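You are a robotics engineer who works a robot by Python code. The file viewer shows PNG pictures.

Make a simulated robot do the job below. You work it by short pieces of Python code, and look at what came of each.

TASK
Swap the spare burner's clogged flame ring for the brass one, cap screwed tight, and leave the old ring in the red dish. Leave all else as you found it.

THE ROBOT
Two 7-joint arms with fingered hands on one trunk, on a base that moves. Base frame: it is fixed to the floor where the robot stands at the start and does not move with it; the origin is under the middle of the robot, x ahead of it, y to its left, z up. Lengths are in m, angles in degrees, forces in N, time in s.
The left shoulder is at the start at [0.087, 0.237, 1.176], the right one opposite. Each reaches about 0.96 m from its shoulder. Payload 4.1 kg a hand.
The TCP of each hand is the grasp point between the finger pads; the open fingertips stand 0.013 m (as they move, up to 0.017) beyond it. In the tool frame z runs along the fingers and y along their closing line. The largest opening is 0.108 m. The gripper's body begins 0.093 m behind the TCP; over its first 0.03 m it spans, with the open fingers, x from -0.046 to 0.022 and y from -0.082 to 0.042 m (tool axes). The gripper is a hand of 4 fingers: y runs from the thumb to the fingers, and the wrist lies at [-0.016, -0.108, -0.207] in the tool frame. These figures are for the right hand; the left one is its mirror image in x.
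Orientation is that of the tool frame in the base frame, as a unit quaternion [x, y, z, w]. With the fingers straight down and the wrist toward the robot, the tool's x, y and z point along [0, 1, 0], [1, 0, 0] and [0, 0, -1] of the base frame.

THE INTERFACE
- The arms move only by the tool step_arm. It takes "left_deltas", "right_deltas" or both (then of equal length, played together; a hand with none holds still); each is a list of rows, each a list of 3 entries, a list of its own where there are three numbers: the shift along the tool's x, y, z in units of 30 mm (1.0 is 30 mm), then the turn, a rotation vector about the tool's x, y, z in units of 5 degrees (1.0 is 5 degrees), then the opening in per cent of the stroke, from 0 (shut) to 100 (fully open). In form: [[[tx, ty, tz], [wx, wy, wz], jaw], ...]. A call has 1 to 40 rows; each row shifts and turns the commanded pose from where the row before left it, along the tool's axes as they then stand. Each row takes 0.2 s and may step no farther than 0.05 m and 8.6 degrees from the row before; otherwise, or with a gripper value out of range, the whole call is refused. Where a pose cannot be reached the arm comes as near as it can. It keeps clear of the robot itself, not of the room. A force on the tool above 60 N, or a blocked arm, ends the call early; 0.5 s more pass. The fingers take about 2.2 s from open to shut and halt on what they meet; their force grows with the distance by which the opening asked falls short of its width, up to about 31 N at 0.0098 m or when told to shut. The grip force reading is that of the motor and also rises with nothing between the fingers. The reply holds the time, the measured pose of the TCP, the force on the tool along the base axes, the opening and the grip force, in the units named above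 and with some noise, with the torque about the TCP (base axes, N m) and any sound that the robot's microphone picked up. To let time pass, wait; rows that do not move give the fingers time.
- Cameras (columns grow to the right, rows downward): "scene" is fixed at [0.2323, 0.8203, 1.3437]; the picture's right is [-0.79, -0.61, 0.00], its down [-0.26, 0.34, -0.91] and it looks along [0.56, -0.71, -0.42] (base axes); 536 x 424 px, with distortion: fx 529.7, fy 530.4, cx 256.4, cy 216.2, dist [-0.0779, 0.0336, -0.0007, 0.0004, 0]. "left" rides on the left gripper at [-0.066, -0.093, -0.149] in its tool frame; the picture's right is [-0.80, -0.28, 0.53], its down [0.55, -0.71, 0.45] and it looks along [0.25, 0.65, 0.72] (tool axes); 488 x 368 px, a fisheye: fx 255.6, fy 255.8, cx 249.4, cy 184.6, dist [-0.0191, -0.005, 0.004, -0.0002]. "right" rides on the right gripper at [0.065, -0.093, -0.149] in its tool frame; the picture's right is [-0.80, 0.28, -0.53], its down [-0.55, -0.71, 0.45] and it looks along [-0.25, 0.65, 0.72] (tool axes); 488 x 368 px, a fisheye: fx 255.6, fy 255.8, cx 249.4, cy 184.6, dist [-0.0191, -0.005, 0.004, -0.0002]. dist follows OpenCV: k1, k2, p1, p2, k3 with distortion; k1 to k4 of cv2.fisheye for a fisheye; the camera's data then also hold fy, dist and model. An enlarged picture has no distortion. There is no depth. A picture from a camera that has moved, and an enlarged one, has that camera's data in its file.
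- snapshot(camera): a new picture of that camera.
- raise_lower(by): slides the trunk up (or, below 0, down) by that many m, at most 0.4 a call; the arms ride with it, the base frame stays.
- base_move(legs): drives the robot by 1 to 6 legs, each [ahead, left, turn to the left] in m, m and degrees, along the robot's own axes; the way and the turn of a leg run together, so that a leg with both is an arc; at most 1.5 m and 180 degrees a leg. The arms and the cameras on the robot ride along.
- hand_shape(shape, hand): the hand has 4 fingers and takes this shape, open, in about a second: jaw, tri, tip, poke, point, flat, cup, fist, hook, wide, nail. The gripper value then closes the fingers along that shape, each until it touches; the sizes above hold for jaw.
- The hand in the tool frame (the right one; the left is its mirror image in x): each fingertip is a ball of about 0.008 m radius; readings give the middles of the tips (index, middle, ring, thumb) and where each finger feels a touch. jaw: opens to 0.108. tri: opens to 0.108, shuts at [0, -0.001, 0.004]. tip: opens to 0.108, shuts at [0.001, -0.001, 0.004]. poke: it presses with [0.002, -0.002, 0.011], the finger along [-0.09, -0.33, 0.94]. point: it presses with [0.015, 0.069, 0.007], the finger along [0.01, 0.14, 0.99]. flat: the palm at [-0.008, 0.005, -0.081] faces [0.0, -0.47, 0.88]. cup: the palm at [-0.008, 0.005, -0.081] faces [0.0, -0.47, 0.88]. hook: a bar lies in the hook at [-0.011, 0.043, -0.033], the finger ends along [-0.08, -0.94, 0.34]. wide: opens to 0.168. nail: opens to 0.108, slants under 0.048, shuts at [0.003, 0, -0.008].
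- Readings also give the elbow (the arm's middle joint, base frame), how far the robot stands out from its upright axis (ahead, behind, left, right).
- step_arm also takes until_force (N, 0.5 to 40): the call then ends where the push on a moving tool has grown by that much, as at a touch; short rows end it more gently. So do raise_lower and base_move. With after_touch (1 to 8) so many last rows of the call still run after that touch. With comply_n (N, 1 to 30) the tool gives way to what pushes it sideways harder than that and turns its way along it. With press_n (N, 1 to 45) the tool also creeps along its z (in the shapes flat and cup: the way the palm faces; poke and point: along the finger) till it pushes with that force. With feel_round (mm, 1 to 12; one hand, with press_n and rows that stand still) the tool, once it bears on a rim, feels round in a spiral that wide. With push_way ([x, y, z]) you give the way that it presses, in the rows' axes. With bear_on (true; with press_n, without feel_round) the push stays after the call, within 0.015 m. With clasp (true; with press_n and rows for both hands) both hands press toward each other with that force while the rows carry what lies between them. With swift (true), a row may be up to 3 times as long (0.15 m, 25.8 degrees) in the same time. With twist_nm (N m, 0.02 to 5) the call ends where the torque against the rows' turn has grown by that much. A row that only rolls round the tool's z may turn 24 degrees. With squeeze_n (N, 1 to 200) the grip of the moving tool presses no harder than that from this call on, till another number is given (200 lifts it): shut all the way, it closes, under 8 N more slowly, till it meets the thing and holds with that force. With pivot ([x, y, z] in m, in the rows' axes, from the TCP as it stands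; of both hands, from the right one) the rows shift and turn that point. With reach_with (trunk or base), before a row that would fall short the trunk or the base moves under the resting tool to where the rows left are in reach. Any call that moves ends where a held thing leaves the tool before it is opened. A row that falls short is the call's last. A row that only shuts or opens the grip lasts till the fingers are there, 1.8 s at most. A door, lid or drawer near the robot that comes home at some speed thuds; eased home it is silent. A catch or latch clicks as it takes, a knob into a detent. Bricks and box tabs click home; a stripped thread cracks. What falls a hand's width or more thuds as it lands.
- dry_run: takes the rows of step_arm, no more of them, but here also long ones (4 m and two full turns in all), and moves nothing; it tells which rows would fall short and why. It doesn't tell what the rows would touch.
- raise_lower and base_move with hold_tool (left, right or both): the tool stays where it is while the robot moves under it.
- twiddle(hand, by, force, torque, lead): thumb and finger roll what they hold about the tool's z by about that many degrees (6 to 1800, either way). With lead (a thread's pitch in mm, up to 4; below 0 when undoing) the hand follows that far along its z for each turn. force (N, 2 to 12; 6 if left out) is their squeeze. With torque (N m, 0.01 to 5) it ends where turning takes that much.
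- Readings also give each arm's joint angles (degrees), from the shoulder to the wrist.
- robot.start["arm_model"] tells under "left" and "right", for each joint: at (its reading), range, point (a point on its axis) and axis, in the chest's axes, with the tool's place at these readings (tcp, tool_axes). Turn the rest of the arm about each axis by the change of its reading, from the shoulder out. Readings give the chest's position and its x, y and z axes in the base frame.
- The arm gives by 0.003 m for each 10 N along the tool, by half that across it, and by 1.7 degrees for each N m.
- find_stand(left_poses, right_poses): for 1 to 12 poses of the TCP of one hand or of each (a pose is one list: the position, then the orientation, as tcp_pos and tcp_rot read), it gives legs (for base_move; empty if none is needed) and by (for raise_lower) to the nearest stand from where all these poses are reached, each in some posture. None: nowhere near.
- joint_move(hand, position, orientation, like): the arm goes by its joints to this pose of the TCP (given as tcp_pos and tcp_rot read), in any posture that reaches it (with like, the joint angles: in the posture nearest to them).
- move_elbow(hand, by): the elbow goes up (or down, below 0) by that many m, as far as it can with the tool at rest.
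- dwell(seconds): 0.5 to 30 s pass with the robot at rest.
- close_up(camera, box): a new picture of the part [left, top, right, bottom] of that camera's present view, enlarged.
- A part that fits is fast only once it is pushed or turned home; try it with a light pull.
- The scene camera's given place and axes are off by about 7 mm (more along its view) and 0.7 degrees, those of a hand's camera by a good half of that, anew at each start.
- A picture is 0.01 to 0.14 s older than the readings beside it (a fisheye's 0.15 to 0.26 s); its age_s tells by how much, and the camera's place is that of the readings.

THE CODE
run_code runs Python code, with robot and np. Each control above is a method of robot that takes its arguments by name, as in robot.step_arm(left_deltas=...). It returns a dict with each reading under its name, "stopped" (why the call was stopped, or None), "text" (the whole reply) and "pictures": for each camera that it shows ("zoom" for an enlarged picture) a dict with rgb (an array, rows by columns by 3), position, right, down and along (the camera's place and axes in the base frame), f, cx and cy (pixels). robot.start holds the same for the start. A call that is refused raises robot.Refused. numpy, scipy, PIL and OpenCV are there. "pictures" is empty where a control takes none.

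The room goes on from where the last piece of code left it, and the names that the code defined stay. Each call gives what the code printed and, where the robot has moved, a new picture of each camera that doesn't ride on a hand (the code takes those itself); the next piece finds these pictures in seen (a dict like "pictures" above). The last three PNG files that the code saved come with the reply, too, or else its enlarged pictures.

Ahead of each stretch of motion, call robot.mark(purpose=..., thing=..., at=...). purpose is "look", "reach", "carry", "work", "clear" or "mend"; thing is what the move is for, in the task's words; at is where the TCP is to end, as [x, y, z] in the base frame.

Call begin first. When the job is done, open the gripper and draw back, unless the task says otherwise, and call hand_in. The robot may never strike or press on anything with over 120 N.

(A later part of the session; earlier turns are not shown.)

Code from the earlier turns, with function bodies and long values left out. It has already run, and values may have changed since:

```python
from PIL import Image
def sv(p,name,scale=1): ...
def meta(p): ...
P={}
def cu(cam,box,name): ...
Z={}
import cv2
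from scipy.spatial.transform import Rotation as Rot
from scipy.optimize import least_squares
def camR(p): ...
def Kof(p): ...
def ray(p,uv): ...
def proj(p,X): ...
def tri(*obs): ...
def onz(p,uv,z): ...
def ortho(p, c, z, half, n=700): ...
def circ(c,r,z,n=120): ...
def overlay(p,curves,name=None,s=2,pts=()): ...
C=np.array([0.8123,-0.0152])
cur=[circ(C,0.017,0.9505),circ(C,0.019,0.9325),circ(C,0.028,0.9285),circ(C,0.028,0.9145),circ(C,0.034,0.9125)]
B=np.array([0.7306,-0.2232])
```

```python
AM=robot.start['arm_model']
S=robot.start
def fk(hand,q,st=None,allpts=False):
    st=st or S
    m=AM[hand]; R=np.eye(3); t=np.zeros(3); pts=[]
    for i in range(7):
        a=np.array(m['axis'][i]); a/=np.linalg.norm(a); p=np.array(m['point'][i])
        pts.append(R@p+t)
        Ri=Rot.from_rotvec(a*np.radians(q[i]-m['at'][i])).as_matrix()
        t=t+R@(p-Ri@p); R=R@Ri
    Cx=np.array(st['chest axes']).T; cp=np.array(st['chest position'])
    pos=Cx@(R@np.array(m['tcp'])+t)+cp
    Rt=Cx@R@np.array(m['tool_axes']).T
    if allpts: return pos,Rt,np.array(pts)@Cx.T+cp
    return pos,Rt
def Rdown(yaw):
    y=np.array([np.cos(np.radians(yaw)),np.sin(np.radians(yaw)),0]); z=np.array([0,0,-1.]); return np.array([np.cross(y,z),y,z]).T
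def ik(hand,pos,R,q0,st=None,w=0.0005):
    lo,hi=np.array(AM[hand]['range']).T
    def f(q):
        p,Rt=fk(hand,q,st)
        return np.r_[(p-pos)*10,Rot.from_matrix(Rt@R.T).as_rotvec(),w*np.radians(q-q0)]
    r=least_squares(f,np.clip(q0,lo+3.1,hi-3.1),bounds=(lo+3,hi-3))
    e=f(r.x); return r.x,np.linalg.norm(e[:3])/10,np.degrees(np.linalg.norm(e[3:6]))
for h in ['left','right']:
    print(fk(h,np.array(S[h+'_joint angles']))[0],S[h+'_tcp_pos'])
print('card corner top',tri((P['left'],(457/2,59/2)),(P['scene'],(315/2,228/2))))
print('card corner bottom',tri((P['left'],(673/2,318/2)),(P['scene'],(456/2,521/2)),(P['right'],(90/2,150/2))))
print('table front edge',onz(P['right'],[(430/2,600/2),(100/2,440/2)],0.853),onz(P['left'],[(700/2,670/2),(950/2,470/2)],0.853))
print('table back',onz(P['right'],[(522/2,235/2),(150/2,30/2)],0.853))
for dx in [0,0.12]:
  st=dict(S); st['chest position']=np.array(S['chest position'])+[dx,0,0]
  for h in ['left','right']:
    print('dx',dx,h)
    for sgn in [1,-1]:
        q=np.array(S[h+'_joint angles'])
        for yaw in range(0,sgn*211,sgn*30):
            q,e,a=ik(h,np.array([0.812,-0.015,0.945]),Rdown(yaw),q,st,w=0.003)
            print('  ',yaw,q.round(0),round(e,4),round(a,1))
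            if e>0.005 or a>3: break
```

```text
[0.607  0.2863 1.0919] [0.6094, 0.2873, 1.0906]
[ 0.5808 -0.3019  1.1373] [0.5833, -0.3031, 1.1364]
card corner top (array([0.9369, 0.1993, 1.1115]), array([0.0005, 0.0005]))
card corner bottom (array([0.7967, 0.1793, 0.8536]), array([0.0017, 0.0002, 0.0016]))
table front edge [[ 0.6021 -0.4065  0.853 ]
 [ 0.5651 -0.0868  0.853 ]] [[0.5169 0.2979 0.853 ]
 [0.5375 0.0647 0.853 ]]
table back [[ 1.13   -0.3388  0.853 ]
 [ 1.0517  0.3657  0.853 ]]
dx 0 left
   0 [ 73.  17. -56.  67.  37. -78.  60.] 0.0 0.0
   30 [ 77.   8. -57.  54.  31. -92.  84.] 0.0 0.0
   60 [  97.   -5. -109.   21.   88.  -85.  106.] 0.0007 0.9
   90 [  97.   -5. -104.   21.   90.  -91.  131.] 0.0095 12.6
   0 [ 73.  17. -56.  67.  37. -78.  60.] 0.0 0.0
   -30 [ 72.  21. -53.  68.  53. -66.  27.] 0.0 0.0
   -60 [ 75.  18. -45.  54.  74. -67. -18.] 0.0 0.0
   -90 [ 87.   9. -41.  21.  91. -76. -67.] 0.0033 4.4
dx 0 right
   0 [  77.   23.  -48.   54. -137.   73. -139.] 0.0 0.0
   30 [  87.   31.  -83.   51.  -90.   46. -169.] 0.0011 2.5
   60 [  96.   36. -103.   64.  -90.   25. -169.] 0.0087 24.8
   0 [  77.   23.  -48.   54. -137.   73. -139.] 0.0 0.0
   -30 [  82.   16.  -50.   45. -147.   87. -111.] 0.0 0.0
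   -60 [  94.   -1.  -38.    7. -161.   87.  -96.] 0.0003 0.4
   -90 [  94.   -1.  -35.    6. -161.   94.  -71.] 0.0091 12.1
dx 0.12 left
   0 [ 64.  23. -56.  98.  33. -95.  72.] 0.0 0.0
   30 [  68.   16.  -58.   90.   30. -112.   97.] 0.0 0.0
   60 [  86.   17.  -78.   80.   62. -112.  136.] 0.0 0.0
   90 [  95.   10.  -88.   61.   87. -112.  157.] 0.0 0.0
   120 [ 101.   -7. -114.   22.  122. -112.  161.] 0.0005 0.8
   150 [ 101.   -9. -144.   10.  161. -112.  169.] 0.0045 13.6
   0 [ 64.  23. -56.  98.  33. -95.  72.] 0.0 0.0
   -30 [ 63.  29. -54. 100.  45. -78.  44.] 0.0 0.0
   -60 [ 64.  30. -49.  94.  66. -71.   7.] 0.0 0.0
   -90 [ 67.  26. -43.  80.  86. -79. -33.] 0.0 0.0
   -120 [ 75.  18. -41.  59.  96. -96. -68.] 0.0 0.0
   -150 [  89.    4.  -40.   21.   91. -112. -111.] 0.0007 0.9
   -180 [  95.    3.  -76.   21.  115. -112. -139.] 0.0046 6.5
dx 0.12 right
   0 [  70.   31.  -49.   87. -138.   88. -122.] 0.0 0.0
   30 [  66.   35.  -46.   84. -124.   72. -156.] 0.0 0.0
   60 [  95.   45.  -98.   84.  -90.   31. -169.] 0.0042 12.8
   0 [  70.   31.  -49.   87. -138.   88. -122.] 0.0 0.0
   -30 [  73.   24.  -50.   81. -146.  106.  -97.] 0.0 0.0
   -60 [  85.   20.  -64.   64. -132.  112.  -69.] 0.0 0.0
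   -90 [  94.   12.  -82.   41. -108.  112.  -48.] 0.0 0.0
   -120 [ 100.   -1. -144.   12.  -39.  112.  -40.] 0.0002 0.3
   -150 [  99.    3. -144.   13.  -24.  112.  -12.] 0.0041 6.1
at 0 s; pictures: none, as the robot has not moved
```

```python
def stand(bx,by,hd,dz):
    st=dict(S); Rz=Rot.from_euler('z',hd,degrees=True).as_matrix()
    st['chest position']=Rz@np.array(S['chest position'])+[bx,by,dz]
    st['chest axes']=(Rz@np.array(S['chest axes']).T).T
    return st
def best(hand,pos,R,q0,st):
    lo,hi=np.array(AM[hand]['range']).T
    def f(q):
        p,Rt=fk(hand,q,st)
        m=np.minimum(q-lo,hi-q)
        return np.r_[(p-pos)*30,3*Rot.from_matrix(Rt@R.T).as_rotvec(),0.05*np.exp(-m/12),0.004*np.radians(q-q0)]
    r=least_squares(f,np.clip(q0,lo+1,hi-1),bounds=(lo,hi),max_nfev=60)
    e=f(r.x); q=r.x
    return q,np.linalg.norm(e[:3])/30,np.degrees(np.linalg.norm(e[3:6]))/3,np.minimum(q-lo,hi-q).min()
import time;t0=time.time()
qr=np.array(S['right_joint angles']);ql=np.array(S['left_joint angles'])
for b in [(0.16,0,0,0),(0.16,0,0,0.1),(0.2,0,0,0.1),(0.2,0.08,0,0.1),(0.2,-0.08,0,0.1),(0.2,0,7,0.15)]:
    st=stand(*b); print(b)
    for nm,pos,yaw in [('burn',(0.812,-0.015,0.93),-83),('burn',(0.812,-0.015,0.93),-70),('burnhi',(0.812,-0.015,0.99),-83),('brass',(0.7306,-0.2232,0.875),27),('brass',(0.7306,-0.2232,0.875),40),('dish',(0.95,-0.237,0.88),0),('dish',(0.95,-0.237,0.88),-30)]:
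        q,e,a,m=best('right',np.array(pos),Rdown(yaw),qr,st)
        print('   R',nm,yaw,q.round(0),round(e,4),round(a,1),round(m,1))
print(time.time()-t0)
```

```text
(0.16, 0, 0, 0)
   R burn -83 [ 109.   15. -117.   59.  -74.   91.  -42.] 0.0 0.0 24.0
   R burn -70 [ 108.   18. -113.   66.  -83.   88.  -47.] 0.0 0.0 27.0
   R burnhi -83 [ 115.   17. -119.   60.  -68.   93.  -45.] 0.0 0.0 22.4
   R brass 27 [  62.   73.  -70.  111. -115.   46. -146.] 0.0 0.0 26.1
   R brass 40 [  97.   71. -120.  106.  -92.   15. -165.] 0.0 0.1 7.2
   R dish 0 [  67.   49.  -61.   67. -120.   57. -144.] 0.0 0.0 27.9
   R dish -30 [  76.   45.  -72.   66. -128.   71. -107.] 0.0 0.0 36.5
(0.16, 0, 0, 0.1)
   R burn -83 [  96.   11. -111.   53.  -86.   91.  -39.] 0.0 0.0 23.9
   R burn -70 [  95.   14. -106.   61.  -96.   89.  -45.] 0.0 0.0 26.2
   R burnhi -83 [ 104.   13. -116.   57.  -77.   90.  -40.] 0.0 0.0 24.8
   R brass 27 [  58.   67.  -77.  106. -127.   38. -140.] 0.0 0.0 32.2
   R brass 40 [  86.   63. -118.  101. -118.   12. -141.] 0.0 0.0 29.0
   R dish 0 [  64.   45.  -68.   60. -121.   46. -142.] 0.0 0.0 29.7
   R dish -30 [  72.   40.  -81.   59. -128.   61. -102.] 0.0 0.0 35.7
(0.2, 0, 0, 0.1)
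   R burn -83 [  99.   13. -114.   63.  -82.   88.  -31.] 0.0 0.0 26.6
   R burn -70 [  98.   16. -109.   70.  -93.   88.  -37.] 0.0 0.0 27.5
   R burnhi -83 [ 107.   15. -116.   67.  -77.   89.  -33.] 0.0 0.0 25.9
   R brass 27 [  47.   69.  -66.  113. -131.   44. -140.] 0.0 0.0 30.7
   R brass 40 [  77.   69. -105.  109. -126.   20. -140.] 0.0 0.0 32.4
   R dish 0 [  61.   49.  -67.   72. -127.   50. -135.] 0.0 0.0 37.2
   R dish -30 [  73.   45.  -83.   71. -130.   64.  -94.] 0.0 0.0 34.0
(0.2, 0.08, 0, 0.1)
   R burn -83 [  98.   24. -113.   74.  -88.   87.  -30.] 0.0 0.0 28.1
   R burn -70 [  96.   27. -110.   80.  -98.   86.  -36.] 0.0 0.0 29.3
   R burnhi -83 [ 105.   26. -115.   78.  -83.   88.  -32.] 0.0 0.0 27.2
   R brass 27 [  60.   79.  -87.  109. -123.   26. -144.] 0.0 0.0 28.0
   R brass 40 [  92.   70. -131.  105. -130.    3. -132.] 0.0 0.0 16.0
   R dish 0 [  59.   56.  -67.   69. -118.   43. -145.] 0.0 0.0 27.1
   R dish -30 [  65.   52.  -73.   71. -132.   62. -104.] 0.0 0.0 31.5
(0.2, -0.08, 0, 0.1)
   R burn -83 [ 100.    1. -115.   48.  -78.   92.  -36.] 0.0 0.0 23.3
   R burn -70 [ 100.    4. -111.   56.  -87.   89.  -41.] 0.0 0.0 26.5
   R burnhi -83 [ 107.    3. -117.   52.  -71.   92.  -37.] 0.0 0.0 22.9
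   R brass 27 [  47.   57.  -62.  115. -138.   57. -134.] 0.0 0.0 26.3
   R brass 40 [  65.   61.  -86.  111. -129.   37. -139.] 0.0 0.0 33.2
   R dish 0 [  68.   42.  -74.   72. -129.   52. -124.] 0.0 0.0 34.9
   R dish -30 [  76.   36.  -86.   68. -129.   67.  -89.] 0.0 0.0 34.8
(0.2, 0, 7, 0.15)
   R burn -83 [  92.   20. -113.   68.  -88.   87.  -26.] 0.0 0.0 27.7
   R burn -70 [  90.   23. -108.   74.  -99.   88.  -32.] 0.0 0.0 27.3
   R burnhi -83 [  99.   23. -115.   72.  -82.   88.  -26.] 0.0 0.0 27.0
   R brass 27 [  29.   72.  -54.  113. -138.   42. -140.] 0.0 0.0 26.4
   R brass 40 [  56.   76.  -89.  109. -133.   23. -141.] 0.0 0.0 31.0
   R dish 0 [  51.   55.  -62.   75. -132.   47. -131.] 0.0 0.0 32.1
   R dish -30 [  68.   51.  -87.   73. -132.   60.  -87.] 0.0 0.0 31.6
16.28874182701111
at 0 s; pictures: none, as the robot has not moved
```

```python
from scipy.spatial.transform import Slerp
from scipy.interpolate import CubicSpline, PchipInterpolator
LAST=dict(S)
def pose(r,h): return np.array(r[h+'_tcp_pos']),Rot.from_quat(r[h+'_tcp_rot']).as_matrix()
def yawof(R): return np.degrees(np.arctan2(R[1,1],R[0,1]))
def rows_from(poses,jaws):
    rows=[]
    for (p0,R0),(p1,R1),j in zip(poses[:-1],poses[1:],jaws):
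        t=R0.T@(p1-p0)/0.03; w=np.degrees(Rot.from_matrix(R0.T@R1).as_rotvec())/5
        rows.append([[float(x) for x in t],[float(x) for x in w],float(j)])
    return rows
def plan(start,way,jaw0,jaw1=None,v=0.035,w=7.5,n=None,yaw0=None,jspan=(0,1)):
    """start=(p,R); way=[(x,y,z,yaw),...] smooth path, tool pointing down at the end"""
    p0,R0=start; y0=yawof(R0) if yaw0 is None else yaw0
    W=np.array([list(p0)+[y0]]+[list(x) for x in way],float)
    d=np.maximum(np.linalg.norm(np.diff(W[:,:3],axis=0),axis=1)/v,np.abs(np.diff(W[:,3]))/w); d=np.maximum(d,1e-3)
    s=np.r_[0,np.cumsum(d)]
    f=PchipInterpolator(s,W) if len(W)>2 else (lambda u: W[0]+np.outer(u/s[-1],W[1]-W[0]))
    u=np.linspace(0,s[-1],600); Q=f(u)
    dl=np.maximum(np.linalg.norm(np.diff(Q[:,:3],axis=0),axis=1)/v,np.abs(np.diff(Q[:,3]))/w)+1e-9
    L=np.r_[0,np.cumsum(dl)]
    if n is None: n=int(np.ceil(L[-1]+2))
    k=np.arange(n); sp=np.minimum(1,np.minimum(k+1,n-k)/3.); fr=np.r_[0,np.cumsum(sp)]/sp.sum()
    Q=f(np.interp(fr*L[-1],L,u))
    E=Rot.from_matrix(Rdown(y0).T@R0).as_rotvec()
    poses=[(q[:3],Rdown(q[3])@Rot.from_rotvec(E*(1-a)).as_matrix()) for q,a in zip(Q,fr)]
    if jaw1 is None: jaw1=jaw0
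    jaws=jaw0+(jaw1-jaw0)*np.clip((fr[1:]-jspan[0])/(jspan[1]-jspan[0]),0,1)
    return rows_from(poses,jaws),poses
def longrows(start,way,jaw=100):
    poses=[start]+[(np.array(x[:3],float),Rdown(x[3])) for x in way]
    return rows_from(poses,[jaw]*len(way))
dx=0.16
c=(0.812-dx,-0.015)
way=[(c[0],c[1],1.0,-60),(c[0],c[1],1.0,-120),(c[0],c[1],0.947,-120)]+[(c[0],c[1],0.947,y) for y in range(-90,121,30)]
print(robot.dry_run(left_deltas=longrows(pose(S,'left'),way))['text'])
way=[(c[0],c[1],1.0,-83),(c[0],c[1],0.93,-83),(c[0],c[1],1.0,-83),(0.95-dx,-0.237,0.99,-30),(0.95-dx,-0.237,0.88,-30),(0.95-dx,-0.237,0.95,-30),(0.73-dx,-0.223,0.93,27),(0.73-dx,-0.223,0.875,27),(0.73-dx,-0.223,1.0,10),(c[0],c[1],1.0,-83),(c[0],c[1],0.93,-83)]
print(robot.dry_run(right_deltas=longrows(pose(S,'right'),way))['text'])
for z in [0.2,0.3,0.4]:
    print(z,onz(P['right'],[(15/2,608/2),(100/2,665/2)],z),onz(P['left'],[(890/2,685/2),(975/2,625/2)],z))
print(robot.snapshot(camera='left').keys())
```

```text
every row is in reach
left fingertips at the last pose, as now bent (base frame): [[0.629, 0.041, 0.944], [0.612, 0.033, 0.944], [0.596, 0.024, 0.948], [0.676, -0.072, 0.946]]
every row is in reach
right fingertips at the last pose, as now bent (base frame): [[0.668, -0.074, 0.926], [0.649, -0.078, 0.926], [0.632, -0.08, 0.93], [0.637, 0.045, 0.928]]
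0.2 [[ 0.264   0.1118  0.2   ]
 [ 0.2821 -0.0956  0.2   ]] [[ 0.2899  0.114   0.2   ]
 [ 0.2825 -0.0842  0.2   ]]
0.3 [[ 0.285   0.0796  0.3   ]
 [ 0.3014 -0.1086  0.3   ]] [[ 0.3117  0.1243  0.3   ]
 [ 0.305  -0.0549  0.3   ]]
0.4 [[ 0.306   0.0475  0.4   ]
 [ 0.3207 -0.1217  0.4   ]] [[ 0.3335  0.1345  0.4   ]
 [ 0.3275 -0.0256  0.4   ]]
dict_keys(['stopped', 'text', 'taken', 'pictures'])
at 0 s; pictures: scene
```

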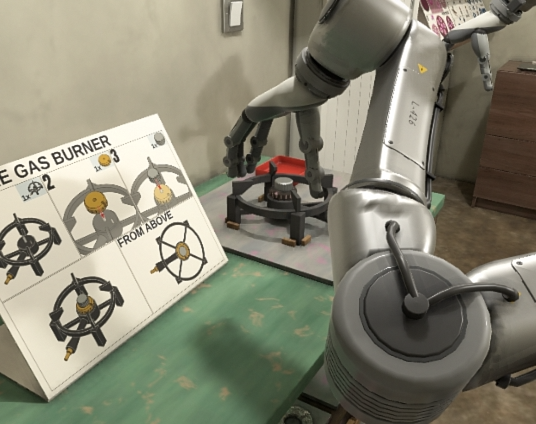

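```python
robot.mark(purpose='reach',thing='cap of the spare burner',at=[0.76,0.287,1.09])
r=robot.base_move(legs=[[0.15,0,0]]); print(r['text'])
r=robot.hand_shape(shape='tri',hand='left'); print(r['text']); LAST=r
P1={}
for c in ['left','right']:
    P1[c]=robot.snapshot(camera=c)['pictures'][c]; sv(P1[c],c+'1.png',2)
```

```text
t: 1.4
left_tcp_pos: [0.7633, 0.2856, 1.0899]
left_tcp_rot: [0.707, 0.707, -0.002, -0.003]
left_ft_force: [0.7, -0.8, -0.6]
left_ft_torque: [0.0, 0.05, 0.0]
left_grip_width: 0.1079
left_grip_force: 0.2
left_shape: jaw
left_fingertips: [[-0.0087, 0.0604, 0.0038], [0.0101, 0.0622, 0.0037], [0.0282, 0.0624, 0.0003], [0.0068, -0.0616, 0.0016]]
left_joint angles: [52.1, 62.9, -24.8, 127.3, 61.0, -100.6, 58.5]
left_elbow: [0.4747, 0.5322, 1.1116]
right_tcp_pos: [0.738, -0.3021, 1.1349]
right_tcp_rot: [0.707, 0.707, -0.002, -0.002]
right_ft_force: [-0.7, 0.4, -0.9]
right_ft_torque: [0.01, 0.04, 0.01]
right_grip_width: 0.1077
right_grip_force: 0.0
right_shape: jaw
right_fingertips: [[0.0094, 0.062, 0.0036], [-0.0107, 0.0617, 0.0042], [-0.0279, 0.0624, 0.0001], [-0.0071, -0.061, 0.0022]]
right_joint angles: [63.0, 75.8, -27.2, 107.4, -105.1, 92.2, -139.0]
right_elbow: [0.4449, -0.561, 1.2049]
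trunk travel left (down, up): [-0.675, 0.265]
robot x, y, heading: [0.1514, -0.0011, 0.0]
stands out: [0.694, 0.289, 0.613, 0.642]
chest position: [0.1619, -0.0015, 1.1675]
chest axes: [[1.0, 0.0, -0.0081], [0.0, 1.0, 0.0002], [0.0081, -0.0002, 1.0]]
t: 2.3
left_tcp_pos: [0.7612, 0.2865, 1.0908]
left_tcp_rot: [0.707, 0.707, 0.0, 0.0]
left_ft_force: [0.1, -1.0, -0.5]
left_ft_torque: [0.03, 0.02, 0.0]
left_grip_width: 0.1057
left_grip_force: 0.1
left_shape: tri
left_fingertips: [[-0.0101, 0.0607, 0.0042], [0.0101, 0.0622, 0.0037], [0.0265, -0.007, -0.0562], [0.0068, -0.0616, 0.0016]]
left_joint angles: [52.2, 62.8, -25.0, 126.9, 60.8, -100.4, 58.3]
left_elbow: [0.4734, 0.5327, 1.1128]
right_tcp_pos: [0.7352, -0.3029, 1.1369]
right_tcp_rot: [0.708, 0.707, 0.0, -0.002]
right_ft_force: [0.2, -0.3, -0.6]
right_ft_torque: [-0.01, -0.02, 0.02]
right_grip_width: 0.1077
right_grip_force: 0.1
right_shape: jaw
right_fingertips: [[0.0094, 0.062, 0.0036], [-0.0107, 0.0617, 0.0042], [-0.0279, 0.0624, 0.0001], [-0.0071, -0.061, 0.0022]]
right_joint angles: [63.0, 75.6, -27.4, 107.1, -105.3, 92.0, -139.2]
right_elbow: [0.4412, -0.5633, 1.2043]
trunk travel left (down, up): [-0.675, 0.265]
robot x, y, heading: [0.1514, -0.0011, 0.0]
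stands out: [0.692, 0.289, 0.613, 0.641]
chest position: [0.1571, -0.0004, 1.1678]
chest axes: [[1.0, 0.0, -0.0034], [0.0, 1.0, 0.0002], [0.0034, -0.0002, 1.0]]
at 2 s; pictures: scene, left1.png, right1.png
```

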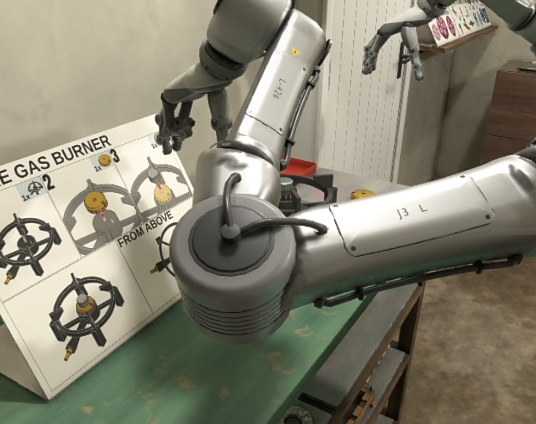

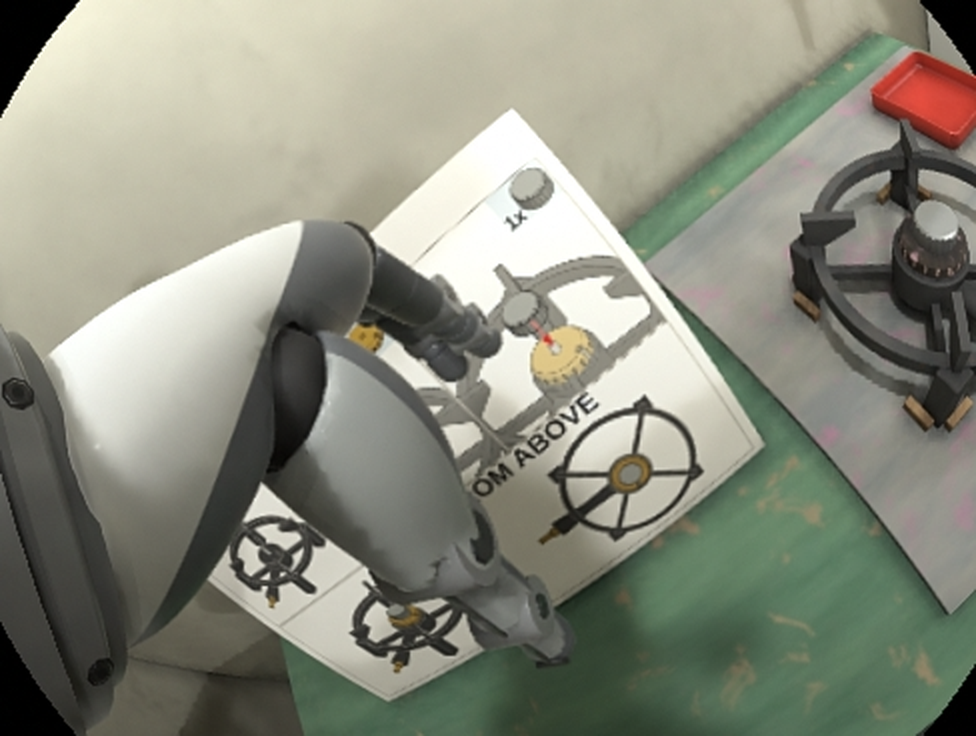

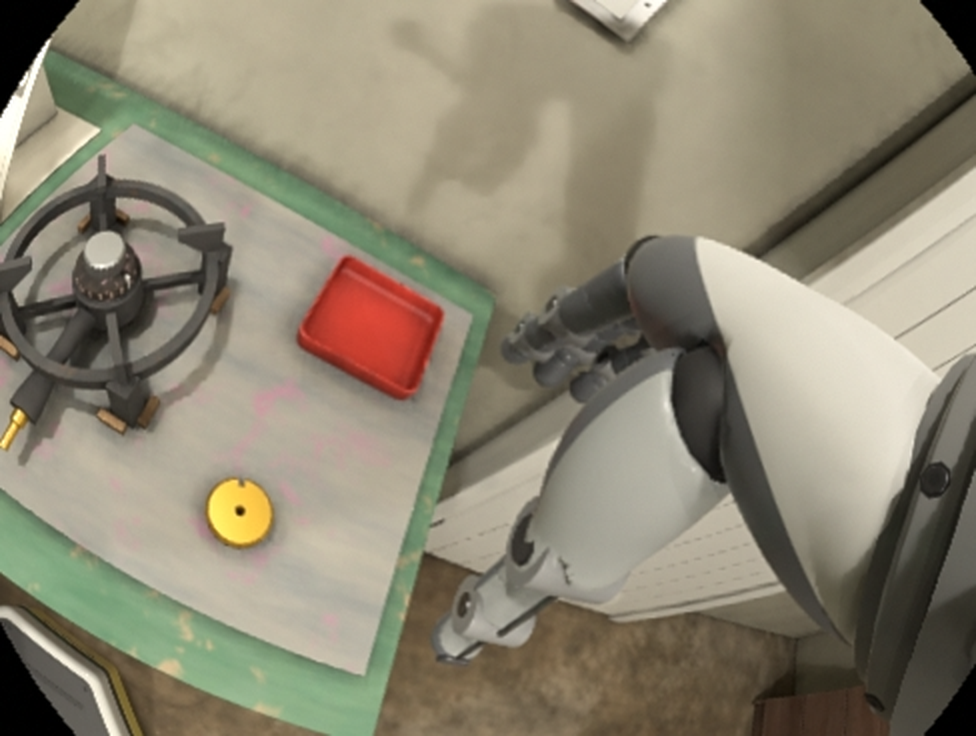

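```python
def cuat(cam,p,X,half,name):
    uv=proj(p,X)[0]; H,W=p['rgb'].shape[:2]
    box=[max(0,uv[0]-half),max(0,uv[1]-half),min(W,uv[0]+half),min(H,uv[1]+half)]
    r=robot.close_up(camera=cam,box=[int(round(b)) for b in box]); z=r['pictures']['zoom']
    if name: sv(z,name,2)
    return z
Z['r1_r']=cuat('right',P1['right'],[0.7306,-0.2232,0.875],26,'a.png')
Z['r1_b']=cuat('right',P1['right'],[0.812,-0.015,0.935],22,'b.png')
Z['l1_b']=cuat('left',P1['left'],[0.812,-0.015,0.935],20,'c.png')
print(robot.snapshot(camera='left')['taken'])
```

```text
at 2 s; pictures: a.png, b.png, c.png
```

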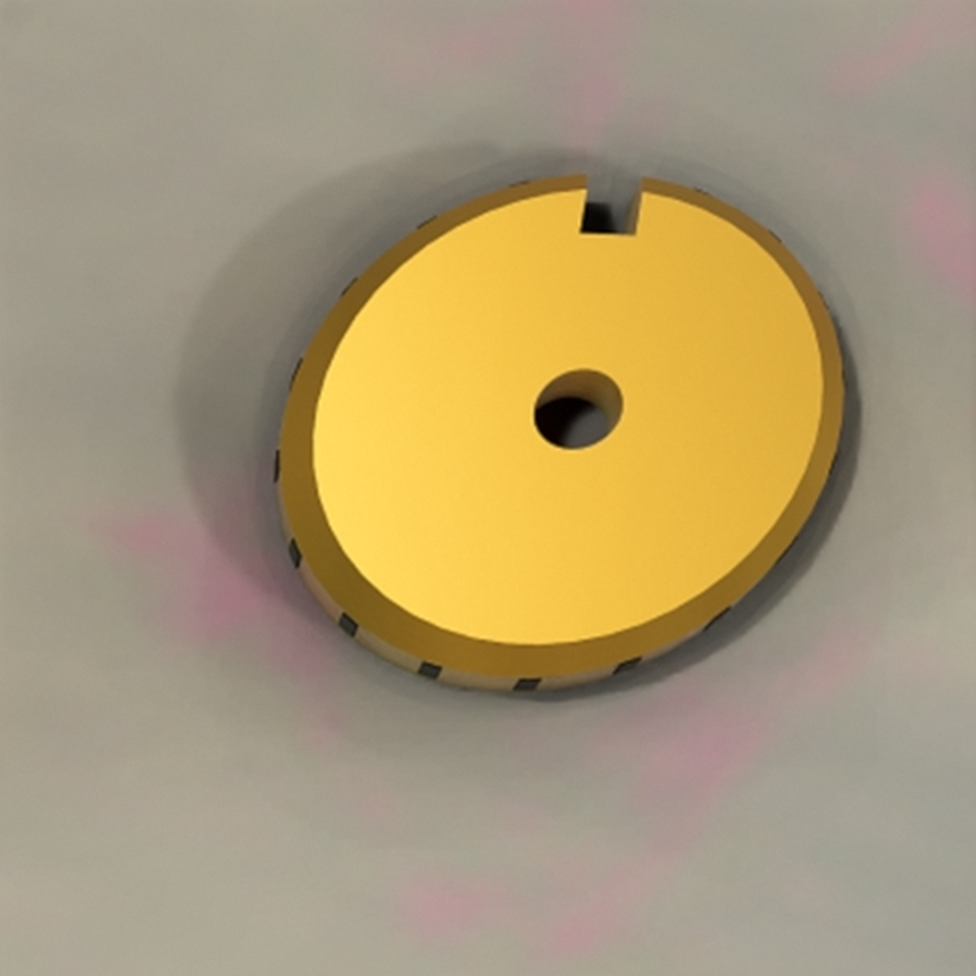

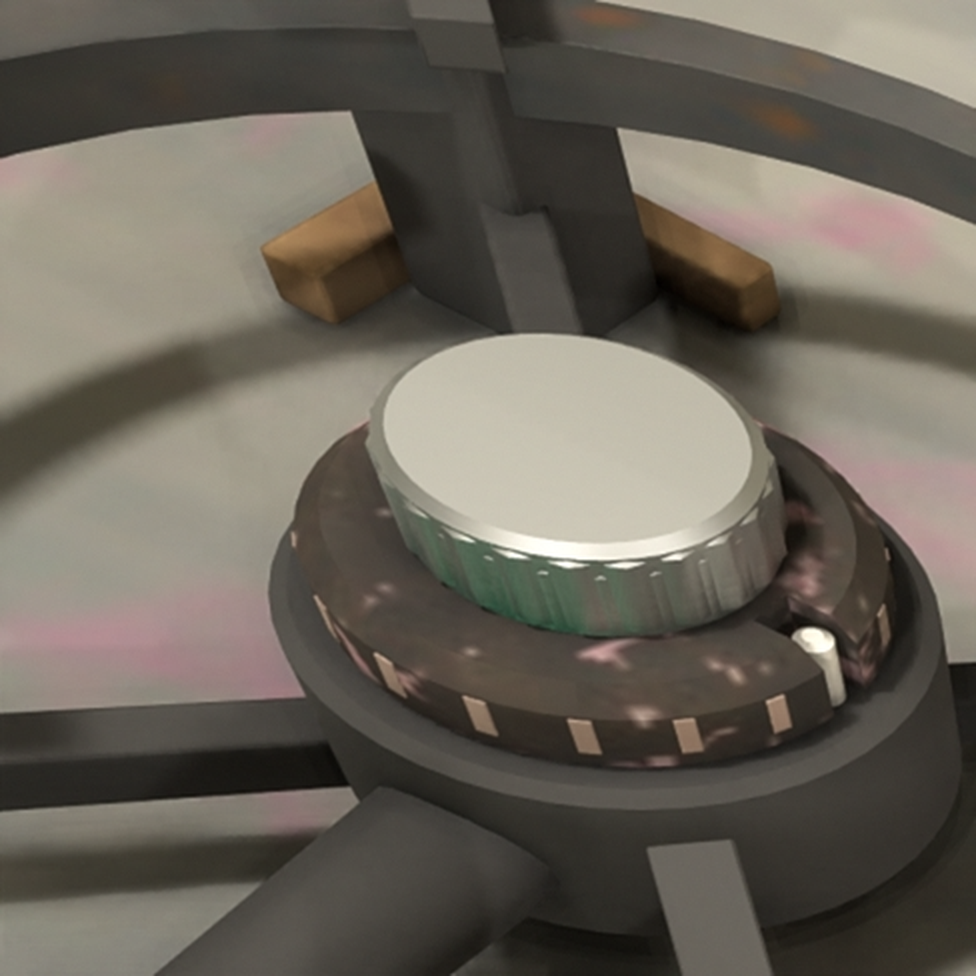

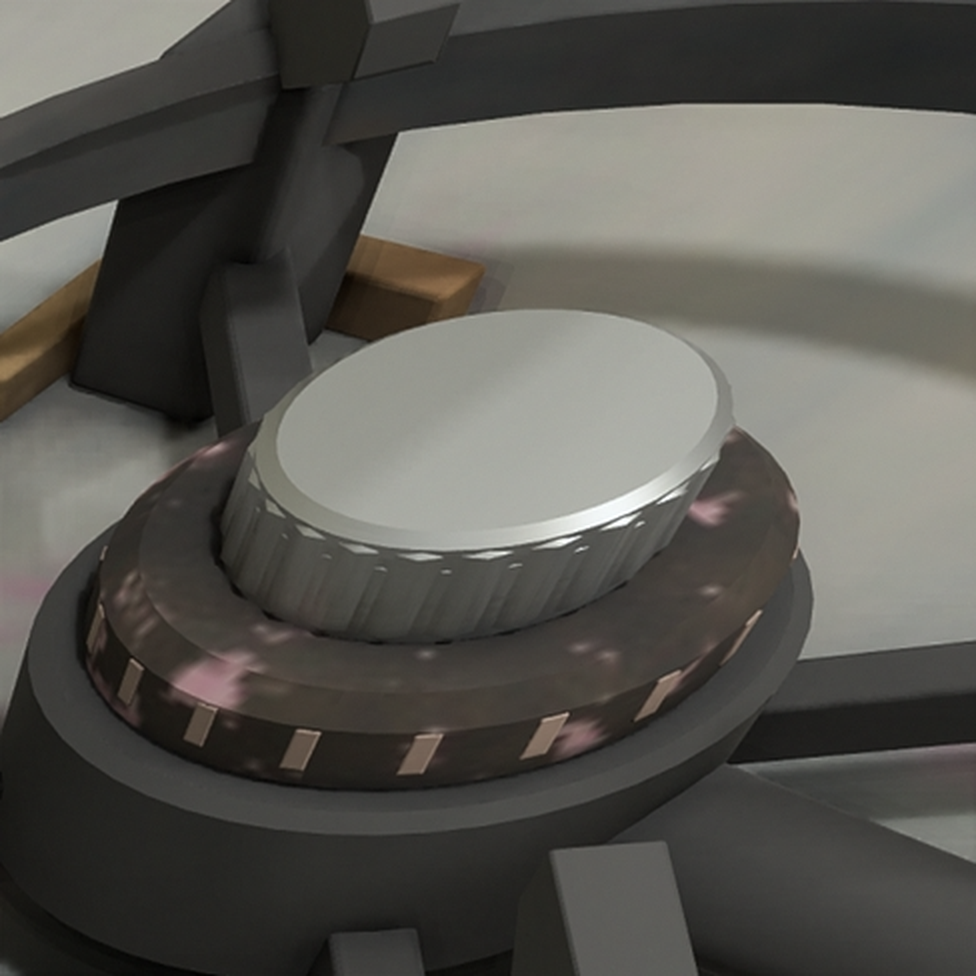

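```python
def fitc(XY):
    A=np.c_[2*XY[:,:2],np.ones(len(XY))]; s=np.linalg.lstsq(A,(XY[:,:2]**2).sum(1),rcond=None)[0]
    r=np.sqrt(s[2]+s[0]**2+s[1]**2); return s[:2],r,np.std(np.hypot(*(XY[:,:2]-s[:2]).T))
def h2(pts): return (np.array(pts,float)+0.5)/2-0.5
capedge={'r1_b':h2([(384,418),(550,334),(752,452),(590,541),(440,352),(700,378),(440,503),(700,518)]),
 'l1_b':h2([(276,447),(545,310),(717,398),(440,531),(370,348),(660,332),(620,497),(320,507)]),
 'r_b2':h2([(337,255),(450,187),(692,350),(585,417),(570,217),(420,366)])}
for k,e in capedge.items():
    for z in [0.947,0.9505,0.954]:
        print(k,z,fitc(onz(Z[k],e,z)))
print('brass',tri((Z['r1_r'],h2((578.5,409))),(Z['r_r'],(275,223))))
bedge=h2([(313,440),(530,644),(823,385),(500,209),(720,205),(380,300),(380,590),(740,560)])
for z in [0.875,0.8789]:
    cb=fitc(onz(Z['r1_r'],bedge,z)); print(z,cb,onz(Z['r1_r'],h2((578.5,409)),z))
    N=onz(Z['r1_r'],h2([(580.5,233),(636,235),(587,189),(642,192)]),z)
    d=N[:,:2]-cb[0]; print(np.hypot(*d.T),np.degrees(np.arctan2(d[:,1],d[:,0])),np.linalg.norm(N[0]-N[1]))
print('pin',tri((Z['r1_b'],h2((813,639))),(Z['r_b2'],h2((731,575)))))
```

```text
r1_b 0.947 (array([ 0.8183, -0.0129]), np.float64(0.01693497130525479), np.float64(0.00016943963306030515))
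r1_b 0.9505 (array([ 0.8165, -0.0152]), np.float64(0.016760023254541567), np.float64(0.00016768922362786026))
r1_b 0.954 (array([ 0.8146, -0.0176]), np.float64(0.01658507520388916), np.float64(0.00016593881419537876))
l1_b 0.947 (array([ 0.8145, -0.0205]), np.float64(0.017107492858624056), np.float64(0.00012901081023913746))
l1_b 0.9505 (array([ 0.8127, -0.0176]), np.float64(0.016902647750834006), np.float64(0.00012746603488563005))
l1_b 0.954 (array([ 0.8109, -0.0147]), np.float64(0.016697802643055648), np.float64(0.00012592125953207707))
r_b2 0.947 (array([ 0.816, -0.013]), np.float64(0.016841759930358417), np.float64(4.5071847697064435e-05))
r_b2 0.9505 (array([ 0.8126, -0.0153]), np.float64(0.01666694925494347), np.float64(4.460402009643412e-05))
r_b2 0.954 (array([ 0.8093, -0.0177]), np.float64(0.016492138579504625), np.float64(4.413619249574455e-05))
brass (array([ 0.7374, -0.2231,  0.8665]), array([0.0003, 0.0003]))
0.875 (array([ 0.7359, -0.2238]), np.float64(0.025736520866148246), np.float64(0.0005004218735000787)) [ 0.7355 -0.2236  0.875 ]
[0.0204 0.0203 0.0256 0.0254] [35.4462 18.9067 33.8201 20.6537] 0.005849174062235739
0.8789 (array([ 0.735, -0.224]), np.float64(0.0254921868072842), np.float64(0.0004956710329289053)) [ 0.7346 -0.2237  0.8789]
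[0.0202 0.0201 0.0253 0.0252] [35.4462 18.9067 33.8201 20.6537] 0.005793643928733511
pin (array([ 0.8236, -0.0356,  0.9211]), array([0., 0.]))
at 2 s; pictures: none, as the robot has not moved
```

```python
CMD={}
def show(r,h):
    p,R=pose(r,h)
    tilt=np.degrees(R[:2,2])
    print(f"t={r['t']} {h} pos={p} yaw={yawof(R):.1f} tilt={tilt.round(2)} F={r[h+'_ft_force']} T={r[h+'_ft_torque']} w={r[h+'_grip_width']} gf={r[h+'_grip_force']} stop={r['stopped']}")
    known=('t:','left_','right_','trunk travel','robot x','stands out','chest ')
    for ln in r['text'].split('\n'):
        if not ln.startswith(known) or (ln.startswith(h) and not any(ln.startswith(h+s) for s in ['_tcp','_ft_force:','_ft_torque:','_grip','_shape','_elbow'])): print('   ',ln)
def step(h,rows,**kw):
    global LAST
    r=robot.step_arm(**{h+'_deltas':rows},**kw); LAST=r; show(r,h); return r
start=(np.array([0.7612,0.2865,1.0908]),Rdown(0))
rows,ps=plan(start,[(0.775,0.13,1.06,-55),(0.814,-0.017,0.985,-115)],100,55,v=0.035,w=8,jspan=(0.1,0.9))
print(len(rows),robot.dry_run(left_deltas=rows)['text'])
robot.mark(purpose='reach',thing='cap of the spare burner',at=[0.814,-0.017,0.985])
r=step('left',rows); CMD['left']=ps[-1]
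P2=robot.snapshot(camera='left')['pictures']['left']; sv(P2,'a.png',2)
Z['l2_b']=cuat('left',P2,[0.814,-0.017,0.94],50,'b.png')
```

```text
17 every row is in reach
left fingertips at the last pose, as now bent (base frame): [[0.778, -0.068, 0.982], [0.795, -0.077, 0.981], [0.84, -0.022, 1.042], [0.845, 0.035, 0.983]]
t=6.9 left pos=[ 0.8128 -0.0179  0.9848] yaw=-115.0 tilt=[-0.31  0.19] F=[0.4, 0.2, 0.9] T=[-0.01, 0.0, -0.02] w=0.0592 gf=0.0 stop=None
    left_fingertips: [[-0.0084, 0.0366, 0.004], [0.0103, 0.0385, 0.0036], [0.0279, -0.0069, -0.0592], [0.0039, -0.0384, 0.0031]]
    left_joint angles: [72.2, 23.4, -39.0, 75.2, 97.3, -94.2, -52.7]
    left joints allow a turn about the tool's z of: [50.0, -250.0]
at 7 s; pictures: scene, a.png, b.png
```

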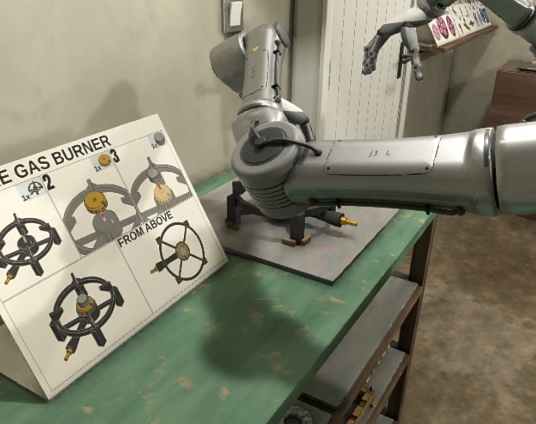

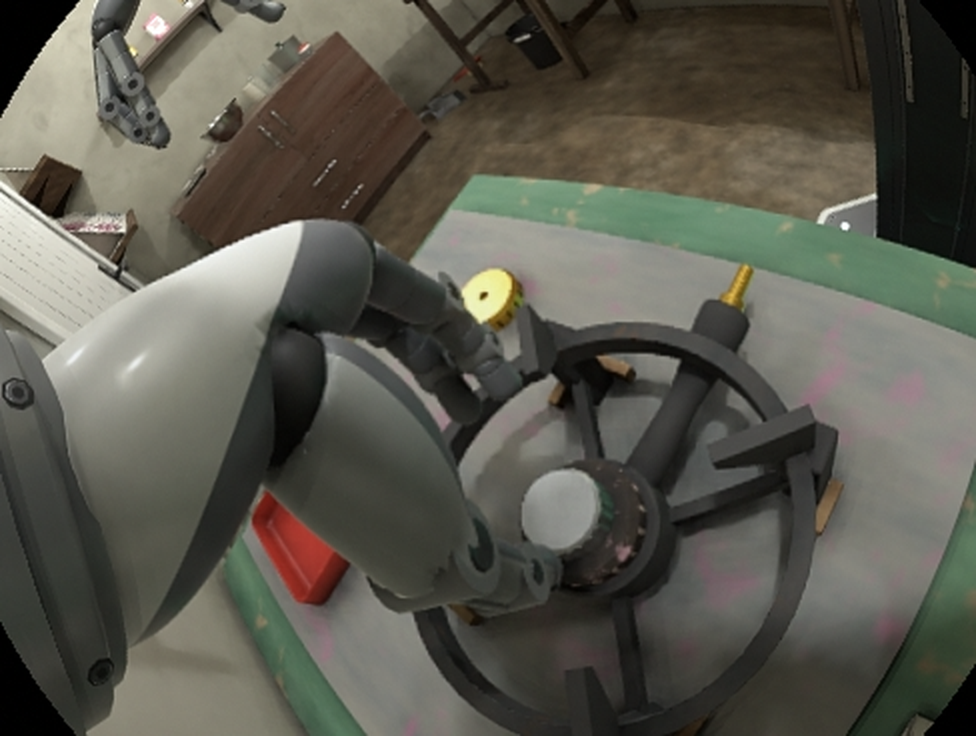

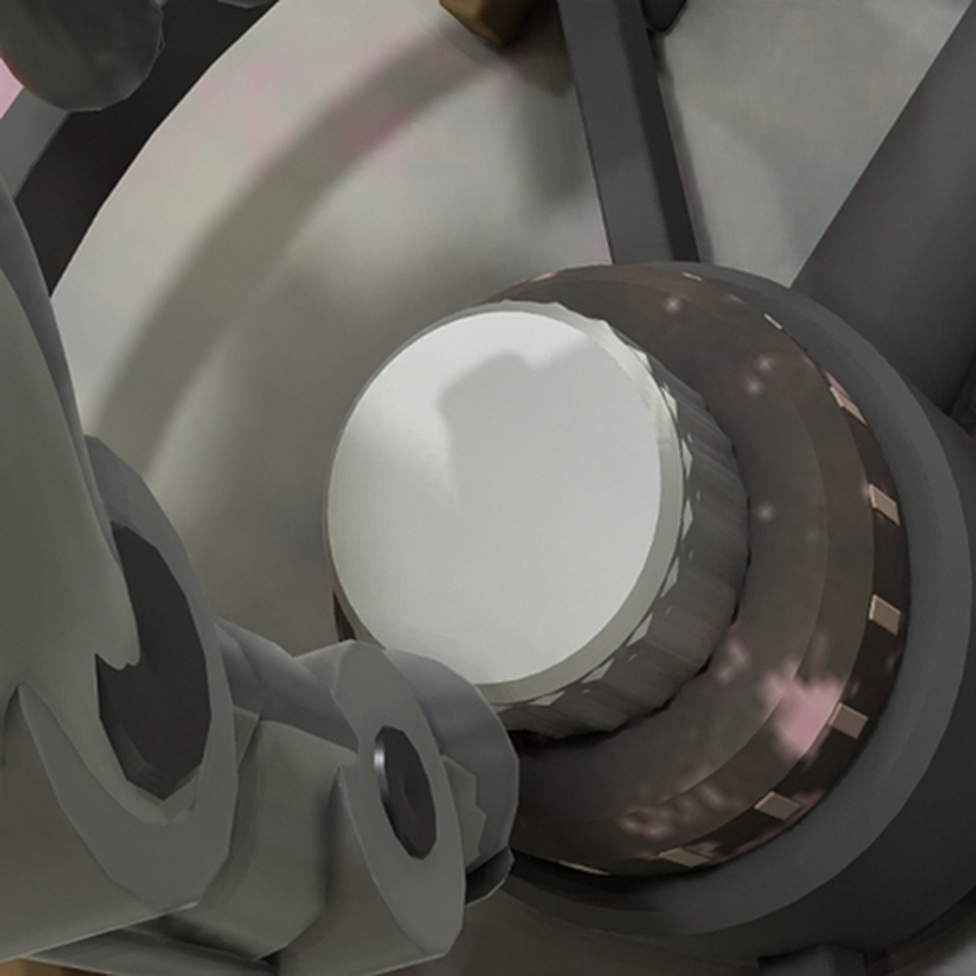

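```python
capedge['l2_b']=h2([(328,520),(505,311),(660,470),(490,683),(370,385),(610,355),(610,625),(352,617)])
for z in [0.944,0.947,0.9505,0.954]:
    print(z,fitc(onz(Z['l2_b'],capedge['l2_b'],z)))
P3=robot.snapshot(camera='right')['pictures']['right']
print(meta(P3)['position'],P1['right']['position'])
Z['r3_b']=cuat('right',P3,[0.814,-0.017,0.965],40,None)
pl,Rl=pose(LAST,'left')
tips=np.array(LAST['left_fingertips'])@Rl.T+pl
def sph(p,X,r):
    d=X-p['position']; d/=np.linalg.norm(d); a=np.cross(d,[0,0,1]); a/=np.linalg.norm(a); b=np.cross(d,a)
    t=np.linspace(0,2*np.pi,60); return X+r*(np.outer(np.cos(t),a)+np.outer(np.sin(t),b))
overlay(Z['r3_b'],[sph(Z['r3_b'],tips[i],0.008) for i in (0,1,3)]+[circ((0.814,-0.017),0.0168,0.9505)],'a.png')
Z['l2_f']=cuat('left',P2,pl,70,None)
overlay(Z['l2_f'],[sph(Z['l2_f'],tips[i],0.008) for i in (0,1,3)]+[circ((0.814,-0.017),0.0168,0.9505)],'b.png')
```

```text
0.944 (array([ 0.8155, -0.0102]), np.float64(0.017462682077088315), np.float64(0.00016678910092339747))
0.947 (array([ 0.8151, -0.0085]), np.float64(0.01718593592690628), np.float64(0.00016414585051263998))
0.9505 (array([ 0.8147, -0.0066]), np.float64(0.016863065418336452), np.float64(0.00016106205836659946))
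0.954 (array([ 0.8144, -0.0046]), np.float64(0.01654019490978134), np.float64(0.00015797826622063142))
[ 0.6434 -0.2385  1.2856] [ 0.6431 -0.2369  1.2858]
at 7 s; pictures: a.png, b.png
```

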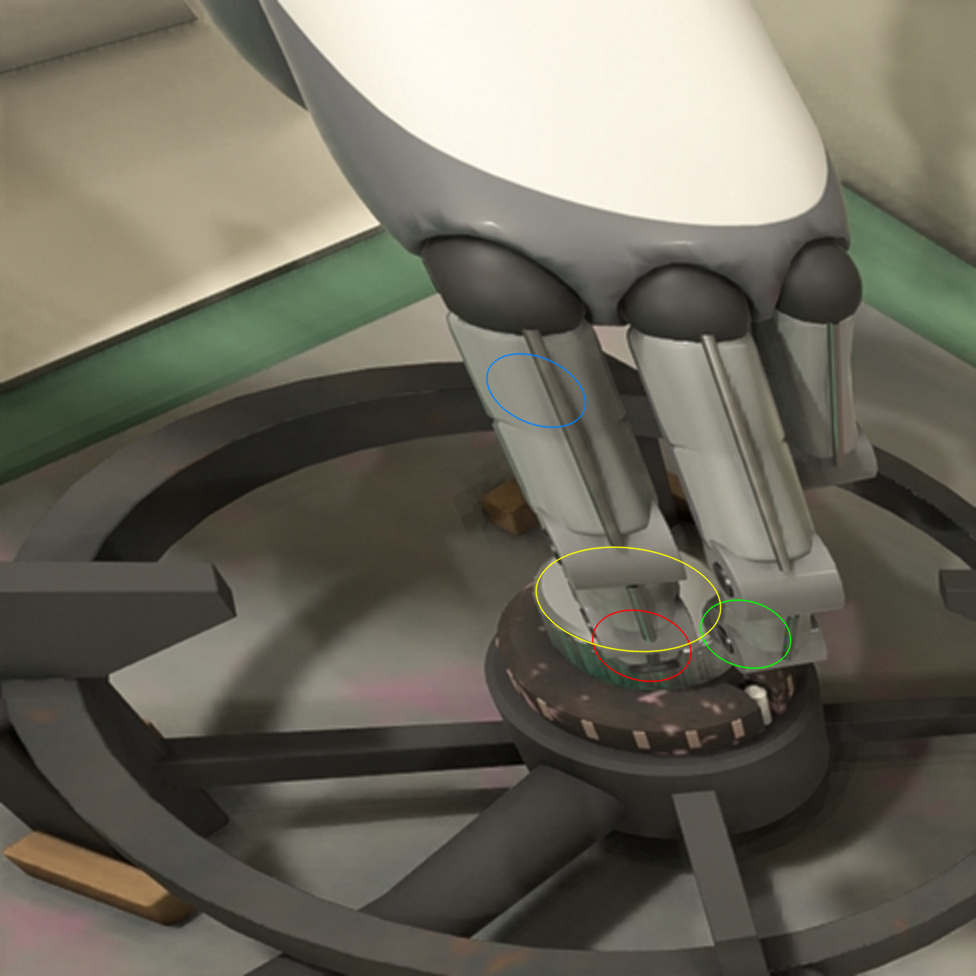

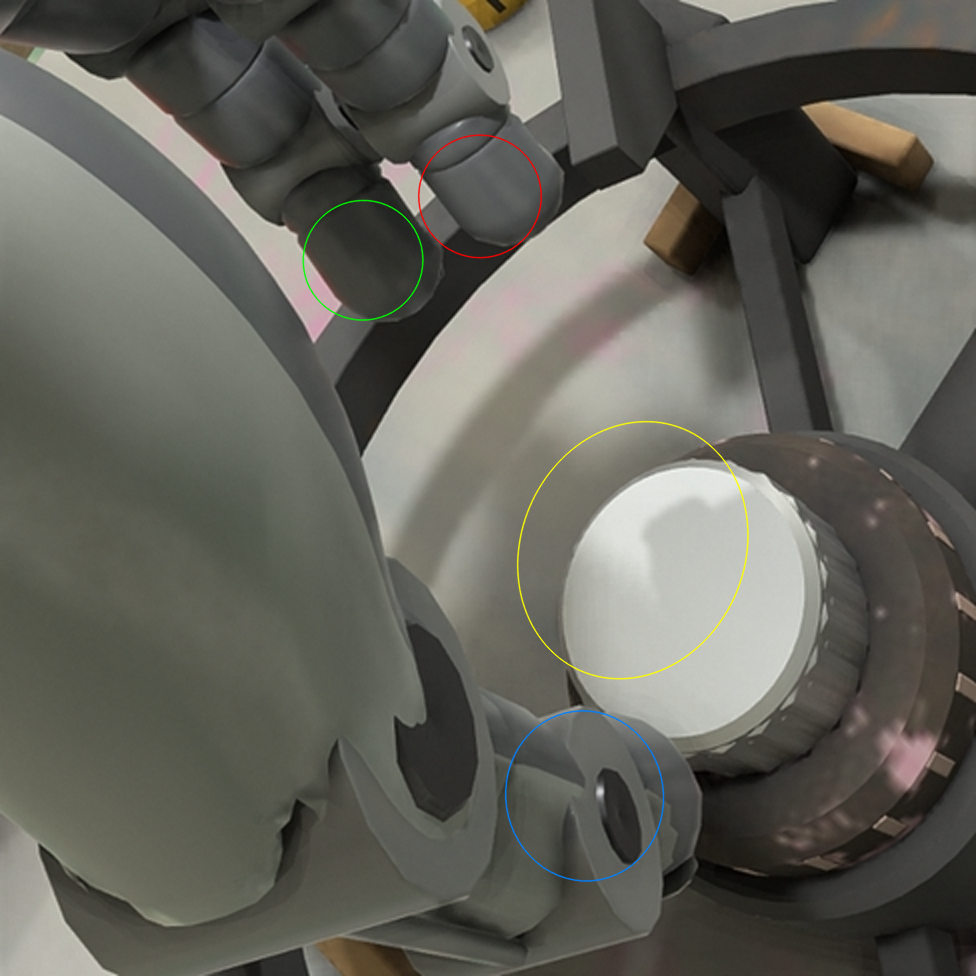

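```python
P2=robot.snapshot(camera='left')['pictures']['left']
print(P2['position'],Z['l2_b']['position'])
Z['l2_brass']=cuat('left',P2,[0.745,-0.15,0.91],42,'a.png')
Z['l2_noz']=cuat('left',P2,[0.70,0.0,0.92],60,'b.png')
Z['r3_noz']=cuat('right',P3,[0.74,-0.05,0.92],55,'c.png')
```

```text
[0.7949 0.0946 1.1333] [0.7949 0.0946 1.1333]
at 7 s; pictures: a.png, b.png, c.png
```

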